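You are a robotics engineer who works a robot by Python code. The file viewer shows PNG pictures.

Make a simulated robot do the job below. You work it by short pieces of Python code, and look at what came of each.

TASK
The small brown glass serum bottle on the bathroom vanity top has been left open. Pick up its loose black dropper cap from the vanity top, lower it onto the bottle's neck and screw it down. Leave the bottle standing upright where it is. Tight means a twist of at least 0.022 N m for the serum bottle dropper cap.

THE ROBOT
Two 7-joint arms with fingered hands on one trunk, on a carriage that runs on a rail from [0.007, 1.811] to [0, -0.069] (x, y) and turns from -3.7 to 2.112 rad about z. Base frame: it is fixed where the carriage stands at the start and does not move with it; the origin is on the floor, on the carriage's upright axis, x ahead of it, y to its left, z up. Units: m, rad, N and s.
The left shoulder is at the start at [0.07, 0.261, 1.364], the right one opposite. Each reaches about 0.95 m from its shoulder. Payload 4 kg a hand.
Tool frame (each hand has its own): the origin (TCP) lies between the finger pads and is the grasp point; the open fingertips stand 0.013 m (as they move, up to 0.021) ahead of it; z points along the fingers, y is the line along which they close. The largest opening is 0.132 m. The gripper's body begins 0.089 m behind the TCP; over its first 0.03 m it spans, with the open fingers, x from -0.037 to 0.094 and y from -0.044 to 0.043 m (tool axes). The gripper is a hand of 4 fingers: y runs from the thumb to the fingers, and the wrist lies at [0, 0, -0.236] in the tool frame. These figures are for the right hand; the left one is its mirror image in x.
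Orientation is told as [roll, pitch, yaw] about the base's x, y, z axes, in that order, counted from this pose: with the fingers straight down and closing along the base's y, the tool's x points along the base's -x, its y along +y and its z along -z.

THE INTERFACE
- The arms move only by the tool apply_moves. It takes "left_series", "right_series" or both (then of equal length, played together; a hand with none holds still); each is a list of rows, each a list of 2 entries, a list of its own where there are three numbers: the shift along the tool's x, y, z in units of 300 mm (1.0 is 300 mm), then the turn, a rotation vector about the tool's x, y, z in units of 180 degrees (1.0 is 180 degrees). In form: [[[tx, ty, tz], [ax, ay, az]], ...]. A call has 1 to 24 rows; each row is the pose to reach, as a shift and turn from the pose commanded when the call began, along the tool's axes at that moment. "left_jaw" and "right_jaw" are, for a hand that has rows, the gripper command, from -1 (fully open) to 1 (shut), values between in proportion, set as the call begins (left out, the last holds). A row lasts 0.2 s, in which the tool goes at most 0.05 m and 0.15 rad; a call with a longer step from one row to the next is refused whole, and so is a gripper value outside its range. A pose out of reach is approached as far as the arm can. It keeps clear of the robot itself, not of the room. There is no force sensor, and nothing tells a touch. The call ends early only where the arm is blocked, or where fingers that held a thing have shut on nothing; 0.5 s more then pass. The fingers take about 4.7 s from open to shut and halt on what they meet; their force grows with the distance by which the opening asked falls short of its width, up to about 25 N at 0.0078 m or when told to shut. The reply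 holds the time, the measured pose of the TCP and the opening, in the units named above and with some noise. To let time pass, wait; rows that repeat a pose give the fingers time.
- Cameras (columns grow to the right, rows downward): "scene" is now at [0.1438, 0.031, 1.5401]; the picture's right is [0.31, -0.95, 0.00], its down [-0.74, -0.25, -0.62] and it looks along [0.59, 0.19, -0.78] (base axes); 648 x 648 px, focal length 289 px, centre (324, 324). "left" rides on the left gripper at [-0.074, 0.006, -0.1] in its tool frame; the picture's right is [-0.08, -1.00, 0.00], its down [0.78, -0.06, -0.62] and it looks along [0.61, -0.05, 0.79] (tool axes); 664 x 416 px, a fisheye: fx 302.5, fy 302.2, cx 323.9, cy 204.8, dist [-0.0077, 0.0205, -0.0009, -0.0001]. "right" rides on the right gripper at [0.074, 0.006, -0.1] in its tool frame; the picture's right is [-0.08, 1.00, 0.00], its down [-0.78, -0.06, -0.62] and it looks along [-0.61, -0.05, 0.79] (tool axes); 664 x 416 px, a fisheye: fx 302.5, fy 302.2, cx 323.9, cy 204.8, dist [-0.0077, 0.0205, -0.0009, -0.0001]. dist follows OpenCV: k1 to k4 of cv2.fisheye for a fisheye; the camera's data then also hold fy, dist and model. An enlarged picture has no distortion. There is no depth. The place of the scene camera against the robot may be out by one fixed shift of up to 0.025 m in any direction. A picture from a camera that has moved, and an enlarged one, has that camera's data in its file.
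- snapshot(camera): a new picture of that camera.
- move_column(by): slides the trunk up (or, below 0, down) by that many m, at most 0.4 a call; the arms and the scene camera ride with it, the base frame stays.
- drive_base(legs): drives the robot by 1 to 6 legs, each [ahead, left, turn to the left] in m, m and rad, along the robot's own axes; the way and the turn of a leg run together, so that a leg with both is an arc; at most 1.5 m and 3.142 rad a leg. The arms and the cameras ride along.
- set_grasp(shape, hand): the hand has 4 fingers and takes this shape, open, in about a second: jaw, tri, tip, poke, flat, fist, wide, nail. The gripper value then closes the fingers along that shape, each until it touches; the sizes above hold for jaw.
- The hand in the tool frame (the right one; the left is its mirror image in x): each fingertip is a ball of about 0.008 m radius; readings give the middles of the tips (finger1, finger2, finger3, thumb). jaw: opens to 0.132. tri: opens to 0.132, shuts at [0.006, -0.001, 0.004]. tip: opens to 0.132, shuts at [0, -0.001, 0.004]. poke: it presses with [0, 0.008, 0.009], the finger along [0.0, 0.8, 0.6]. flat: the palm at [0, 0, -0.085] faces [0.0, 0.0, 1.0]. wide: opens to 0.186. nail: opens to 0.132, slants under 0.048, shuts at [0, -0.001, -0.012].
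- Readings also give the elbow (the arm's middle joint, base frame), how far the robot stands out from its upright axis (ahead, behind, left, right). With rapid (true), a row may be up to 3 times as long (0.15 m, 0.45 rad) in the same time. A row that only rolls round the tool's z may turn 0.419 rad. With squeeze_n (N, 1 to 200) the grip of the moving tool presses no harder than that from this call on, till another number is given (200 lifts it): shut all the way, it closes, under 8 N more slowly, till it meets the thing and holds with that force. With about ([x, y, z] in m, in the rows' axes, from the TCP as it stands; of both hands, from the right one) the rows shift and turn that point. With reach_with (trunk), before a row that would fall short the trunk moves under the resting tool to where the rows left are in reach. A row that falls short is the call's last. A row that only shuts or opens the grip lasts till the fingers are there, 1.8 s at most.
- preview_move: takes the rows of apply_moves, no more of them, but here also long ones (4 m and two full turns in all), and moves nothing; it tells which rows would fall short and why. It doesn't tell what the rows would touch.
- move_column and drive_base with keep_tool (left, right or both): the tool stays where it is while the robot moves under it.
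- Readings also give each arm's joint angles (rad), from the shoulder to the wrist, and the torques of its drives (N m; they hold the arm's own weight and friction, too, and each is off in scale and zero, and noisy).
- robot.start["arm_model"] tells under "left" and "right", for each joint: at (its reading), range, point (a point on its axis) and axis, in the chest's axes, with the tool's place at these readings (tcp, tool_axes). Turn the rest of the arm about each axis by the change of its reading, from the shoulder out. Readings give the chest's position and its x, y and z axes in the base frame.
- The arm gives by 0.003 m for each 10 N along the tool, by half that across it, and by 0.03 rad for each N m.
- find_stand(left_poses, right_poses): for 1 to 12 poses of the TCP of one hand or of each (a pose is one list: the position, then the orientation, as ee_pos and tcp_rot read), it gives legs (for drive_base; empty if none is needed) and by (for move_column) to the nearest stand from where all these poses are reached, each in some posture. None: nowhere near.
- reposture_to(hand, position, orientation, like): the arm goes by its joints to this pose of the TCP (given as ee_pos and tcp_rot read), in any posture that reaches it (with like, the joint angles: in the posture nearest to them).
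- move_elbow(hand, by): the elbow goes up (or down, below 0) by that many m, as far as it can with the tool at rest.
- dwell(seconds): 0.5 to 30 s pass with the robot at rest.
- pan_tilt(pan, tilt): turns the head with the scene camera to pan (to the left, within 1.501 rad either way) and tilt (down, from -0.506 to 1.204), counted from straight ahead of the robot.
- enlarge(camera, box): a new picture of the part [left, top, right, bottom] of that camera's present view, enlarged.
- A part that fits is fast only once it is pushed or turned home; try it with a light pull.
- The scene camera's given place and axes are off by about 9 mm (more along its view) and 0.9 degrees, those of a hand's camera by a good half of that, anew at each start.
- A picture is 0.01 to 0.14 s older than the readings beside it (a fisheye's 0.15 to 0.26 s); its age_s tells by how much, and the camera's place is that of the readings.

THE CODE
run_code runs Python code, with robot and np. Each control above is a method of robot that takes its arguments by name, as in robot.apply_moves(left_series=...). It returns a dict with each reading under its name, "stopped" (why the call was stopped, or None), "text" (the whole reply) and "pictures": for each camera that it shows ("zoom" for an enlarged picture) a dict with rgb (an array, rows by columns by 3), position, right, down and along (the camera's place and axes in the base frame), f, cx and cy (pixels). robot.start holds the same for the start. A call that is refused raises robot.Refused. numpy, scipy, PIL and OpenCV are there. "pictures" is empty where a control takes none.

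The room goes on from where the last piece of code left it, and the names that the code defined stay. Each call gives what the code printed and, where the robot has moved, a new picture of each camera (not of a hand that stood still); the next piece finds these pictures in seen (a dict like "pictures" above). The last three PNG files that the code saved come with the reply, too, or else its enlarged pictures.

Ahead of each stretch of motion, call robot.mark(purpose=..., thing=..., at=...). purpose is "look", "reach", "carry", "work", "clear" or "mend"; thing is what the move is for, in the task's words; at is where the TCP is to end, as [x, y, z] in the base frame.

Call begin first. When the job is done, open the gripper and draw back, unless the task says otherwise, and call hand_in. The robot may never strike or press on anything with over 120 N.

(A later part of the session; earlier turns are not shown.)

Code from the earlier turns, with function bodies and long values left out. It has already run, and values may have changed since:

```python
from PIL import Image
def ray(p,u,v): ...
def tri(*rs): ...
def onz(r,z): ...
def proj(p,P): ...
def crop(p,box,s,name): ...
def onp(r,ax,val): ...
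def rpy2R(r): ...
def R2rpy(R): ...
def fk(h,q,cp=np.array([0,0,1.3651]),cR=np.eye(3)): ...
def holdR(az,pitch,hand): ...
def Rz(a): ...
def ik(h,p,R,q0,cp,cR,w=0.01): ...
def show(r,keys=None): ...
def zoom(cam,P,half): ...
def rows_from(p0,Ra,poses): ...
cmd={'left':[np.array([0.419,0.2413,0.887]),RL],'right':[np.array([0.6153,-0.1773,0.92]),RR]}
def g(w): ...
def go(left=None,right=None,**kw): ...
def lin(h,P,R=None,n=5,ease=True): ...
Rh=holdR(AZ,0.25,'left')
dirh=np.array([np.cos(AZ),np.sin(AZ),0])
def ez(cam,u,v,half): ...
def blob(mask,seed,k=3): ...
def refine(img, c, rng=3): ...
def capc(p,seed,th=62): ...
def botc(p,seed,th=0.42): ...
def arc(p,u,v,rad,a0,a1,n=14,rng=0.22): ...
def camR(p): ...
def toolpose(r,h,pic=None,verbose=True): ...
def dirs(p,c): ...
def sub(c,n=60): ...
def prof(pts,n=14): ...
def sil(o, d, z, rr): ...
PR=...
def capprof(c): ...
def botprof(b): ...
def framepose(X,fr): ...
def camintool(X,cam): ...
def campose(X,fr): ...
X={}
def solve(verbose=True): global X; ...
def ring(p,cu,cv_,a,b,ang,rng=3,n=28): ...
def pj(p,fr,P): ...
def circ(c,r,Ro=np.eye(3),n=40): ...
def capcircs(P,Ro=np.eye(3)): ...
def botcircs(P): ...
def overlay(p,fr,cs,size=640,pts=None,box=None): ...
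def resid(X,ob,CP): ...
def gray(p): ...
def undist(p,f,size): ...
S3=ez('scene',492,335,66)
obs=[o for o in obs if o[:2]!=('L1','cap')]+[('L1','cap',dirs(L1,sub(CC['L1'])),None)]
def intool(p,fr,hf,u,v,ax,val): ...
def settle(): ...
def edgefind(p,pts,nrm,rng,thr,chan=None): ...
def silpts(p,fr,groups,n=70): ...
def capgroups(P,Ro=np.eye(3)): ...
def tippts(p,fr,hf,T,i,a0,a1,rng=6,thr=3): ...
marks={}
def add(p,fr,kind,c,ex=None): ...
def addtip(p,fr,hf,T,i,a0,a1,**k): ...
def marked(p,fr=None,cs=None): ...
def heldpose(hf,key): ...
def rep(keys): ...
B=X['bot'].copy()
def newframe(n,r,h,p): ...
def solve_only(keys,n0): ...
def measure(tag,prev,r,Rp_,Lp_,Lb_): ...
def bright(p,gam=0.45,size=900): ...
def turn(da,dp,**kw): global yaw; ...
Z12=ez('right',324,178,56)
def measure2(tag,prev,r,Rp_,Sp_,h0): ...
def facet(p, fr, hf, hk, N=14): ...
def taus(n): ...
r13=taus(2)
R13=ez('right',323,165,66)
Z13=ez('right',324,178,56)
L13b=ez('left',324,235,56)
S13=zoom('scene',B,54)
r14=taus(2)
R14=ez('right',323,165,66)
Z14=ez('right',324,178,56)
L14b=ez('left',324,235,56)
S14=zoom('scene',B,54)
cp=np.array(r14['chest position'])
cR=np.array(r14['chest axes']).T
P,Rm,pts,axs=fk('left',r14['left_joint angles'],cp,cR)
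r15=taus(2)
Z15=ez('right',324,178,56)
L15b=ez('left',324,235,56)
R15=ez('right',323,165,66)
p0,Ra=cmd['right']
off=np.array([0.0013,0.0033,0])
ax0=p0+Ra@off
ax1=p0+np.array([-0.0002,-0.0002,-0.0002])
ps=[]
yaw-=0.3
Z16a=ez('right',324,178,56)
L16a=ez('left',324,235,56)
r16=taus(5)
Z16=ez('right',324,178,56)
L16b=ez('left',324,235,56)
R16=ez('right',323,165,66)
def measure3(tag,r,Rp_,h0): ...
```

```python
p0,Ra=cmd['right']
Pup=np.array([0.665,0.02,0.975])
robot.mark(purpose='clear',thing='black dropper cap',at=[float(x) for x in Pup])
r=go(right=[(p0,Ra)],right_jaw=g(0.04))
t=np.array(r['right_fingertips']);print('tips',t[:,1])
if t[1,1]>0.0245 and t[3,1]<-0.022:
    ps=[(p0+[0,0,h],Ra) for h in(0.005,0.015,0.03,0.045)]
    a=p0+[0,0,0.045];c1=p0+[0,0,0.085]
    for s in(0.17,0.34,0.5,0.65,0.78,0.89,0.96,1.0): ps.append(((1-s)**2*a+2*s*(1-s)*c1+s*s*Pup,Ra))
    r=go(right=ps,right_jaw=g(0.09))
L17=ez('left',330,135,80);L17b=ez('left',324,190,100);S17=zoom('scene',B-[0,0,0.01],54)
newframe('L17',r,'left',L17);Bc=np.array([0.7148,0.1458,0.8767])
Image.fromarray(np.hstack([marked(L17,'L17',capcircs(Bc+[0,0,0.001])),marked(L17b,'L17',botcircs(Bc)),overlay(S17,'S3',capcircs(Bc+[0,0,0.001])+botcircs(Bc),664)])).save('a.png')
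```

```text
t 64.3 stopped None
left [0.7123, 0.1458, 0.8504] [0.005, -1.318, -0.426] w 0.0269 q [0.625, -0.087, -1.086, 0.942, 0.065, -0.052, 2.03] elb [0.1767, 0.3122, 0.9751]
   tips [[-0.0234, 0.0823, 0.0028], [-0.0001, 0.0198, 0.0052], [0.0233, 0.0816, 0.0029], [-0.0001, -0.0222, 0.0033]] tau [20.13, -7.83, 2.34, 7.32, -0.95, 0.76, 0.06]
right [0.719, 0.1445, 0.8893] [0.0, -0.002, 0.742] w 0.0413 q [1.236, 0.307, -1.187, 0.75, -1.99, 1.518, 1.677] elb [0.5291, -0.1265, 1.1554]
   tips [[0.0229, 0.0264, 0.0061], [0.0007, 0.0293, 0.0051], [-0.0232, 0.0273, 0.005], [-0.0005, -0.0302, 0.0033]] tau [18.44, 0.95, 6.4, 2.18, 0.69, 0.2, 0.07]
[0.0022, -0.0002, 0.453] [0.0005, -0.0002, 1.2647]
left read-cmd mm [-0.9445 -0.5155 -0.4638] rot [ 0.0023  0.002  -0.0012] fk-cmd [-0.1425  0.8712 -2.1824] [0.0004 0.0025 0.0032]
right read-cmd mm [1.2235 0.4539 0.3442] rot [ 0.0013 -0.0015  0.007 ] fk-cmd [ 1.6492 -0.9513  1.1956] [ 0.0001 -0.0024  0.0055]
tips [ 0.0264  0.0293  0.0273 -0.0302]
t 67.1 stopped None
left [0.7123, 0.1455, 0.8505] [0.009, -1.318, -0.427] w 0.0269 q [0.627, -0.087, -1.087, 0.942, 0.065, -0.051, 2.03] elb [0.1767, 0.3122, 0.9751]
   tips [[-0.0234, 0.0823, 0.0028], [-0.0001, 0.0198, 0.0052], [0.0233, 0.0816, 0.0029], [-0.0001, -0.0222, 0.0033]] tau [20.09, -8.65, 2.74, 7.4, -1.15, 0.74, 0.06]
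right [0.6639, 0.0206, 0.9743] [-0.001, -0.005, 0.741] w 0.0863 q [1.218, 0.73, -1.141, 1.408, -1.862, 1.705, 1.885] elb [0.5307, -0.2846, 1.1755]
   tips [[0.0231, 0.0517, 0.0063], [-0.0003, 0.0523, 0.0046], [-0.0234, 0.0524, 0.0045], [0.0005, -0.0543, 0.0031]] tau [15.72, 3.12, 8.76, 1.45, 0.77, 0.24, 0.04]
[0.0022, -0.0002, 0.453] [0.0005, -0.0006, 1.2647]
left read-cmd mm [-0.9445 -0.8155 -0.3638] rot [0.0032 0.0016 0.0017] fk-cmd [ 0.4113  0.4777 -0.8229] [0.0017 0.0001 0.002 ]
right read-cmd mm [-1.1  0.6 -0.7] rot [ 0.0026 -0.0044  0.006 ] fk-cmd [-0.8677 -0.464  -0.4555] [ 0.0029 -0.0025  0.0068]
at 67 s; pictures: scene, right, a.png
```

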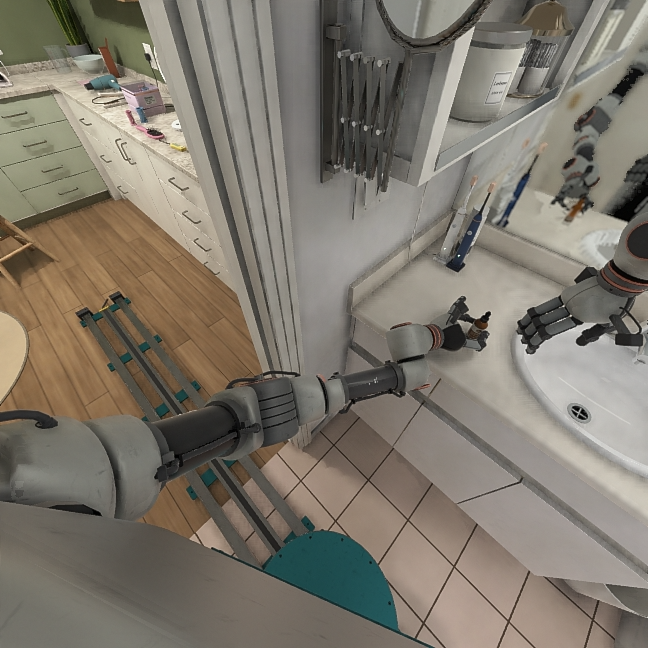

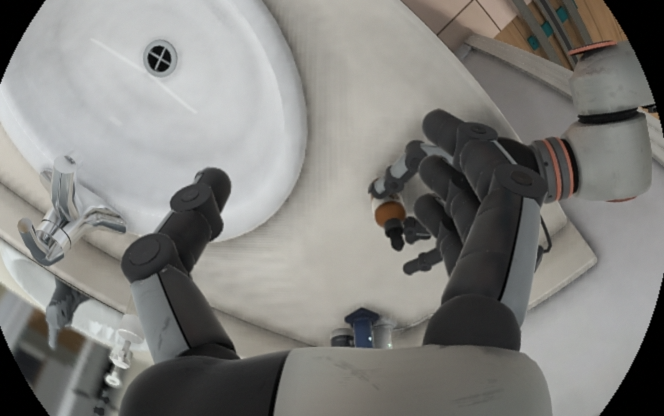

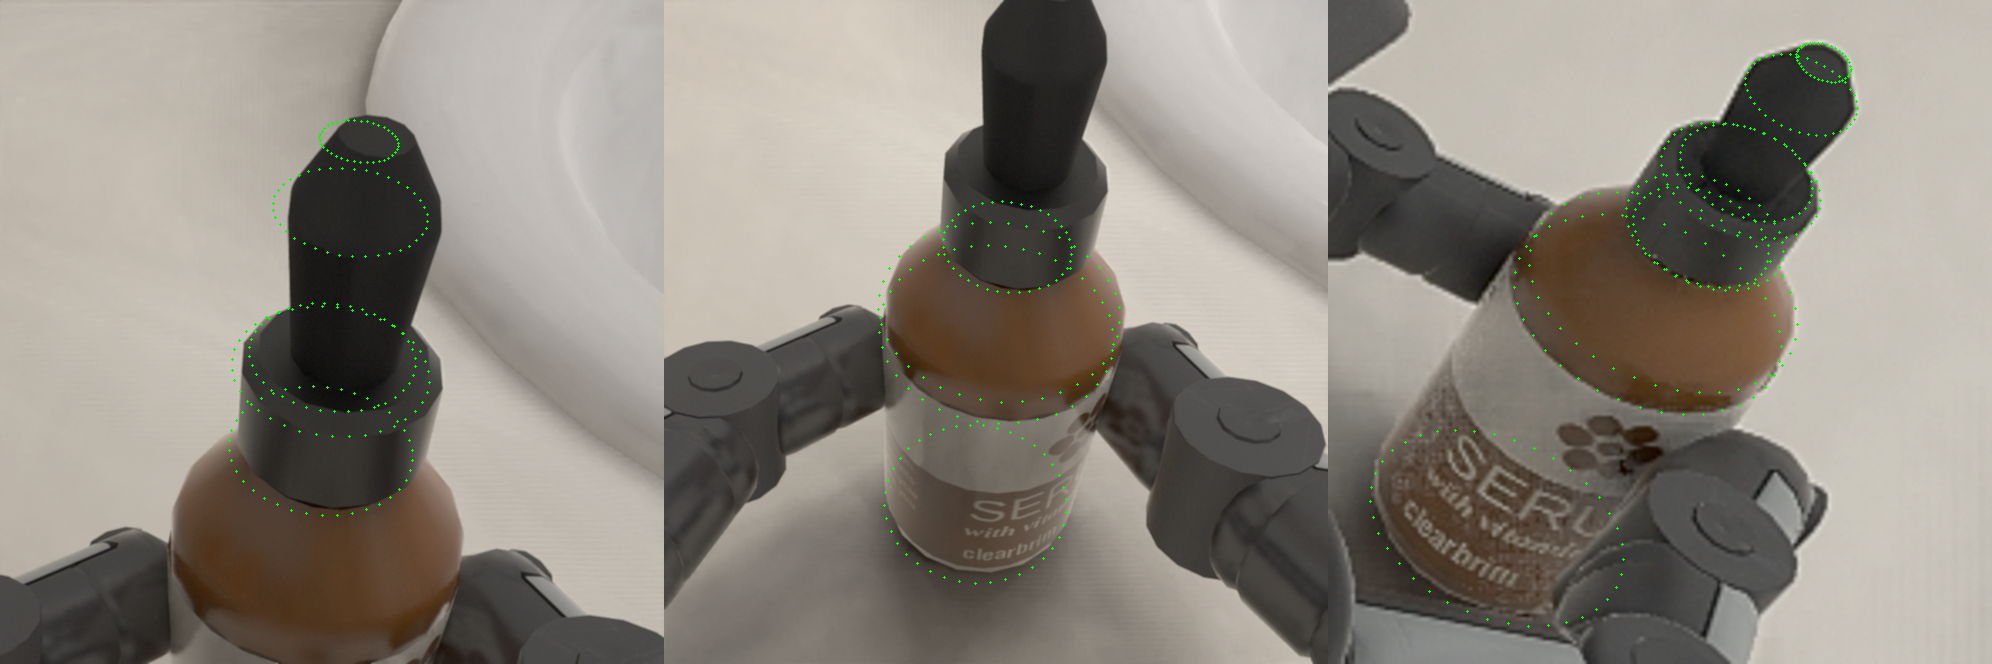

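```python
l0=cmd['left'][0].copy();Pback=l0-0.15*dirh+[0,0,0.04]
robot.mark(purpose='clear',thing='serum bottle',at=[float(x) for x in Pback])
r=go(left=[(l0,Rh)],left_jaw=g(0.05))
if r['left_gripper_width']>0.04:
    n=13
    r=go(left=lin('left',Pback,n=n),right=[tuple(cmd['right'])]*n,left_jaw=-1,right_jaw=-1)
r18=settle()
L18=zoom('left',B-[0,0,0.012],60);S18=ez('scene',492,335,66);R18=zoom('right',B-[0,0,0.012],56)
Image.fromarray(np.hstack([marked(L18),overlay(S18,'S3',botcircs(X['bot'])+capcircs(X['bot']+[0,0,0.0014])[-1:],664),overlay(S3,'S3',botcircs(X['bot'])+capcircs(X['bot']+[0,0,0.0014])[-1:],664)])).save('a.png')
```

```text
t 68.8 stopped None
left [0.7123, 0.1457, 0.8506] [0.007, -1.318, -0.425] w 0.0499 q [0.625, -0.087, -1.086, 0.944, 0.065, -0.051, 2.028] elb [0.1767, 0.3122, 0.9751]
   tips [[-0.0226, 0.1004, -0.0103], [-0.0007, 0.0331, 0.0062], [0.0225, 0.1006, -0.0101], [0.0, -0.0345, 0.0024]] tau [19.91, -7.61, 1.66, 6.44, -0.96, 0.7, 0.04]
right [0.6641, 0.0211, 0.9743] [0.0, -0.003, 0.74] w 0.0863 q [1.22, 0.728, -1.141, 1.405, -1.861, 1.707, 1.883] elb [0.5308, -0.2799, 1.1766]
   tips [[0.0231, 0.0517, 0.0063], [-0.0003, 0.0523, 0.0046], [-0.0234, 0.0524, 0.0045], [0.0005, -0.0543, 0.0031]] tau [15.64, 4.16, 8.92, 1.42, 0.69, 0.2, 0.09]
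[0.0022, -0.0002, 0.453] [0.0005, -0.0002, 1.2647]
left read-cmd mm [-0.9445 -0.6155 -0.2638] rot [0.0027 0.0018 0.0018] fk-cmd [-0.0872  0.0509 -0.9622] [ 0.0008 -0.0006  0.0012]
right read-cmd mm [-0.9  1.1 -0.7] rot [ 0.002  -0.0022  0.005 ] fk-cmd [-0.5528  0.3179  0.4216] [ 0.0023 -0.0014  0.0078]
t 71.8 stopped None
left [0.5766, 0.2072, 0.8911] [0.006, -1.318, -0.423] w 0.1317 q [0.431, 0.339, -1.094, 1.649, -0.052, -0.291, 2.178] elb [0.0542, 0.4253, 0.9397]
   tips [[-0.0233, 0.1033, -0.012], [0.0005, 0.0745, 0.0047], [0.023, 0.1031, -0.0124], [0.0006, -0.0747, 0.0042]] tau [14.73, -2.17, 3.96, 7.05, -1.14, 0.71, 0.06]
right [0.664, 0.0211, 0.9744] [0.0, -0.003, 0.74] w 0.1321 q [1.218, 0.728, -1.141, 1.403, -1.861, 1.705, 1.883] elb [0.5308, -0.2799, 1.1766]
   tips [[0.023, 0.0738, 0.0053], [0.0, 0.0751, 0.0044], [-0.0235, 0.0742, 0.0064], [0.0, -0.076, 0.0039]] tau [15.79, 4.01, 8.69, 1.31, 0.7, 0.16, 0.15]
[0.0022, -0.0002, 0.453] [0.0, 0.0002, 1.2656]
left read-cmd mm [ 0.3188 -0.2796  0.2362] rot [0.0025 0.0019 0.0028] fk-cmd [-0.1523  0.896   0.2912] [ 0.0015 -0.0001  0.0012]
right read-cmd mm [-1.   1.1 -0.6] rot [ 0.002  -0.0022  0.005 ] fk-cmd [-0.8375  0.5205  0.1602] [ 0.0028 -0.0002  0.0059]
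t 72.3 stopped None
left [0.577, 0.2072, 0.891] [0.007, -1.318, -0.425] w 0.1317 q [0.431, 0.339, -1.094, 1.648, -0.052, -0.291, 2.178] elb [0.0542, 0.4253, 0.9397]
   tips [[-0.0233, 0.1033, -0.012], [0.0005, 0.0745, 0.0047], [0.023, 0.1031, -0.0124], [0.0006, -0.0747, 0.0042]] tau [15.42, -1.81, 4.09, 7.2, -1.02, 0.7, 0.05]
right [0.6641, 0.0211, 0.9743] [0.0, -0.003, 0.74] w 0.1321 q [1.218, 0.728, -1.141, 1.403, -1.861, 1.705, 1.883] elb [0.5308, -0.2799, 1.1766]
   tips [[0.023, 0.0738, 0.0053], [0.0, 0.0751, 0.0044], [-0.0235, 0.0742, 0.0064], [0.0, -0.076, 0.0039]] tau [15.62, 3.64, 8.74, 1.71, 0.73, 0.15, 0.07]
[0.0022, -0.0002, 0.453] [0.0001, 0.0001, 1.2656]
at 72 s; pictures: scene, right, left, a.png
```

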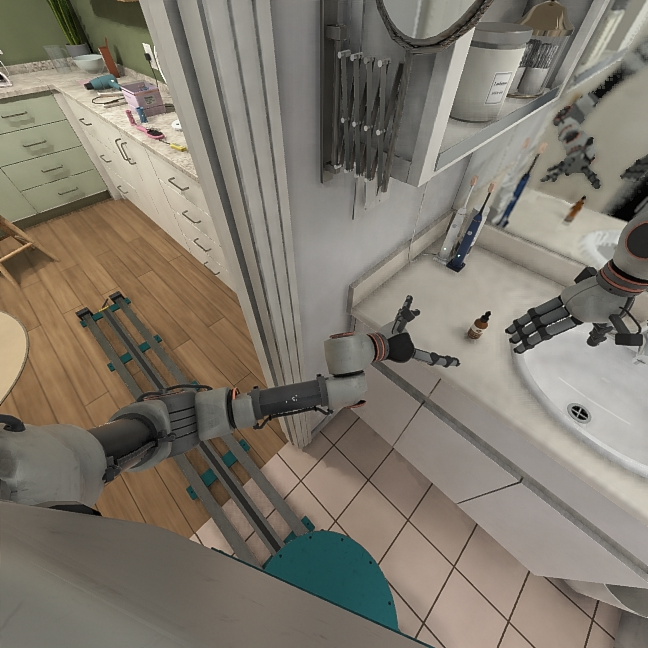

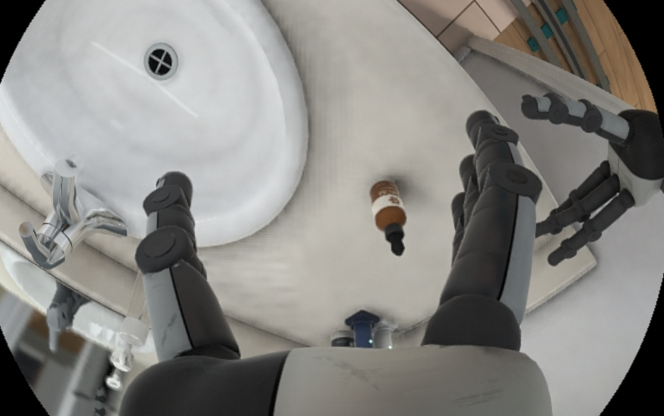

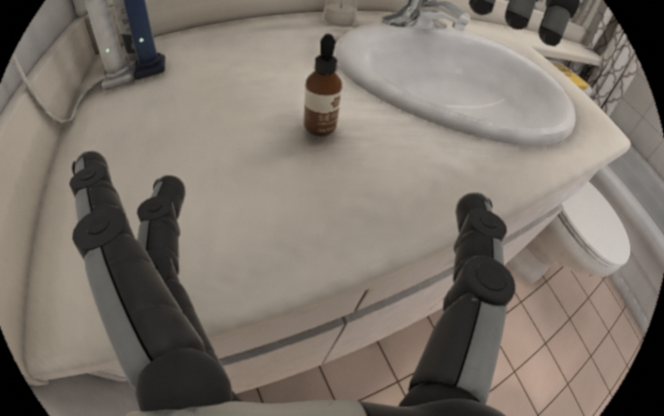

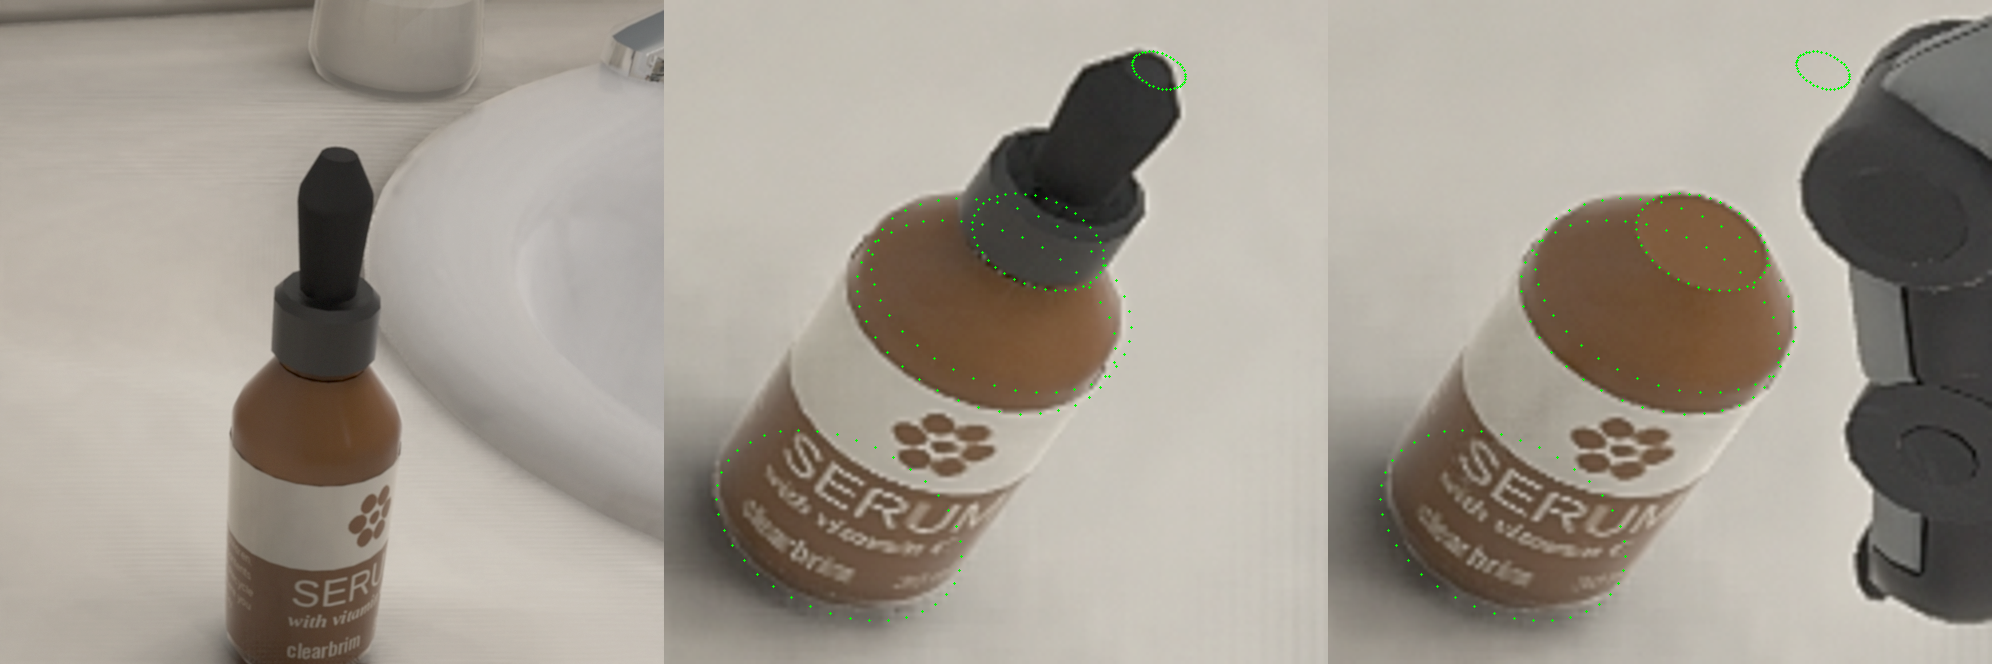

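Request:
hand_in()

```text
Handed in.
```

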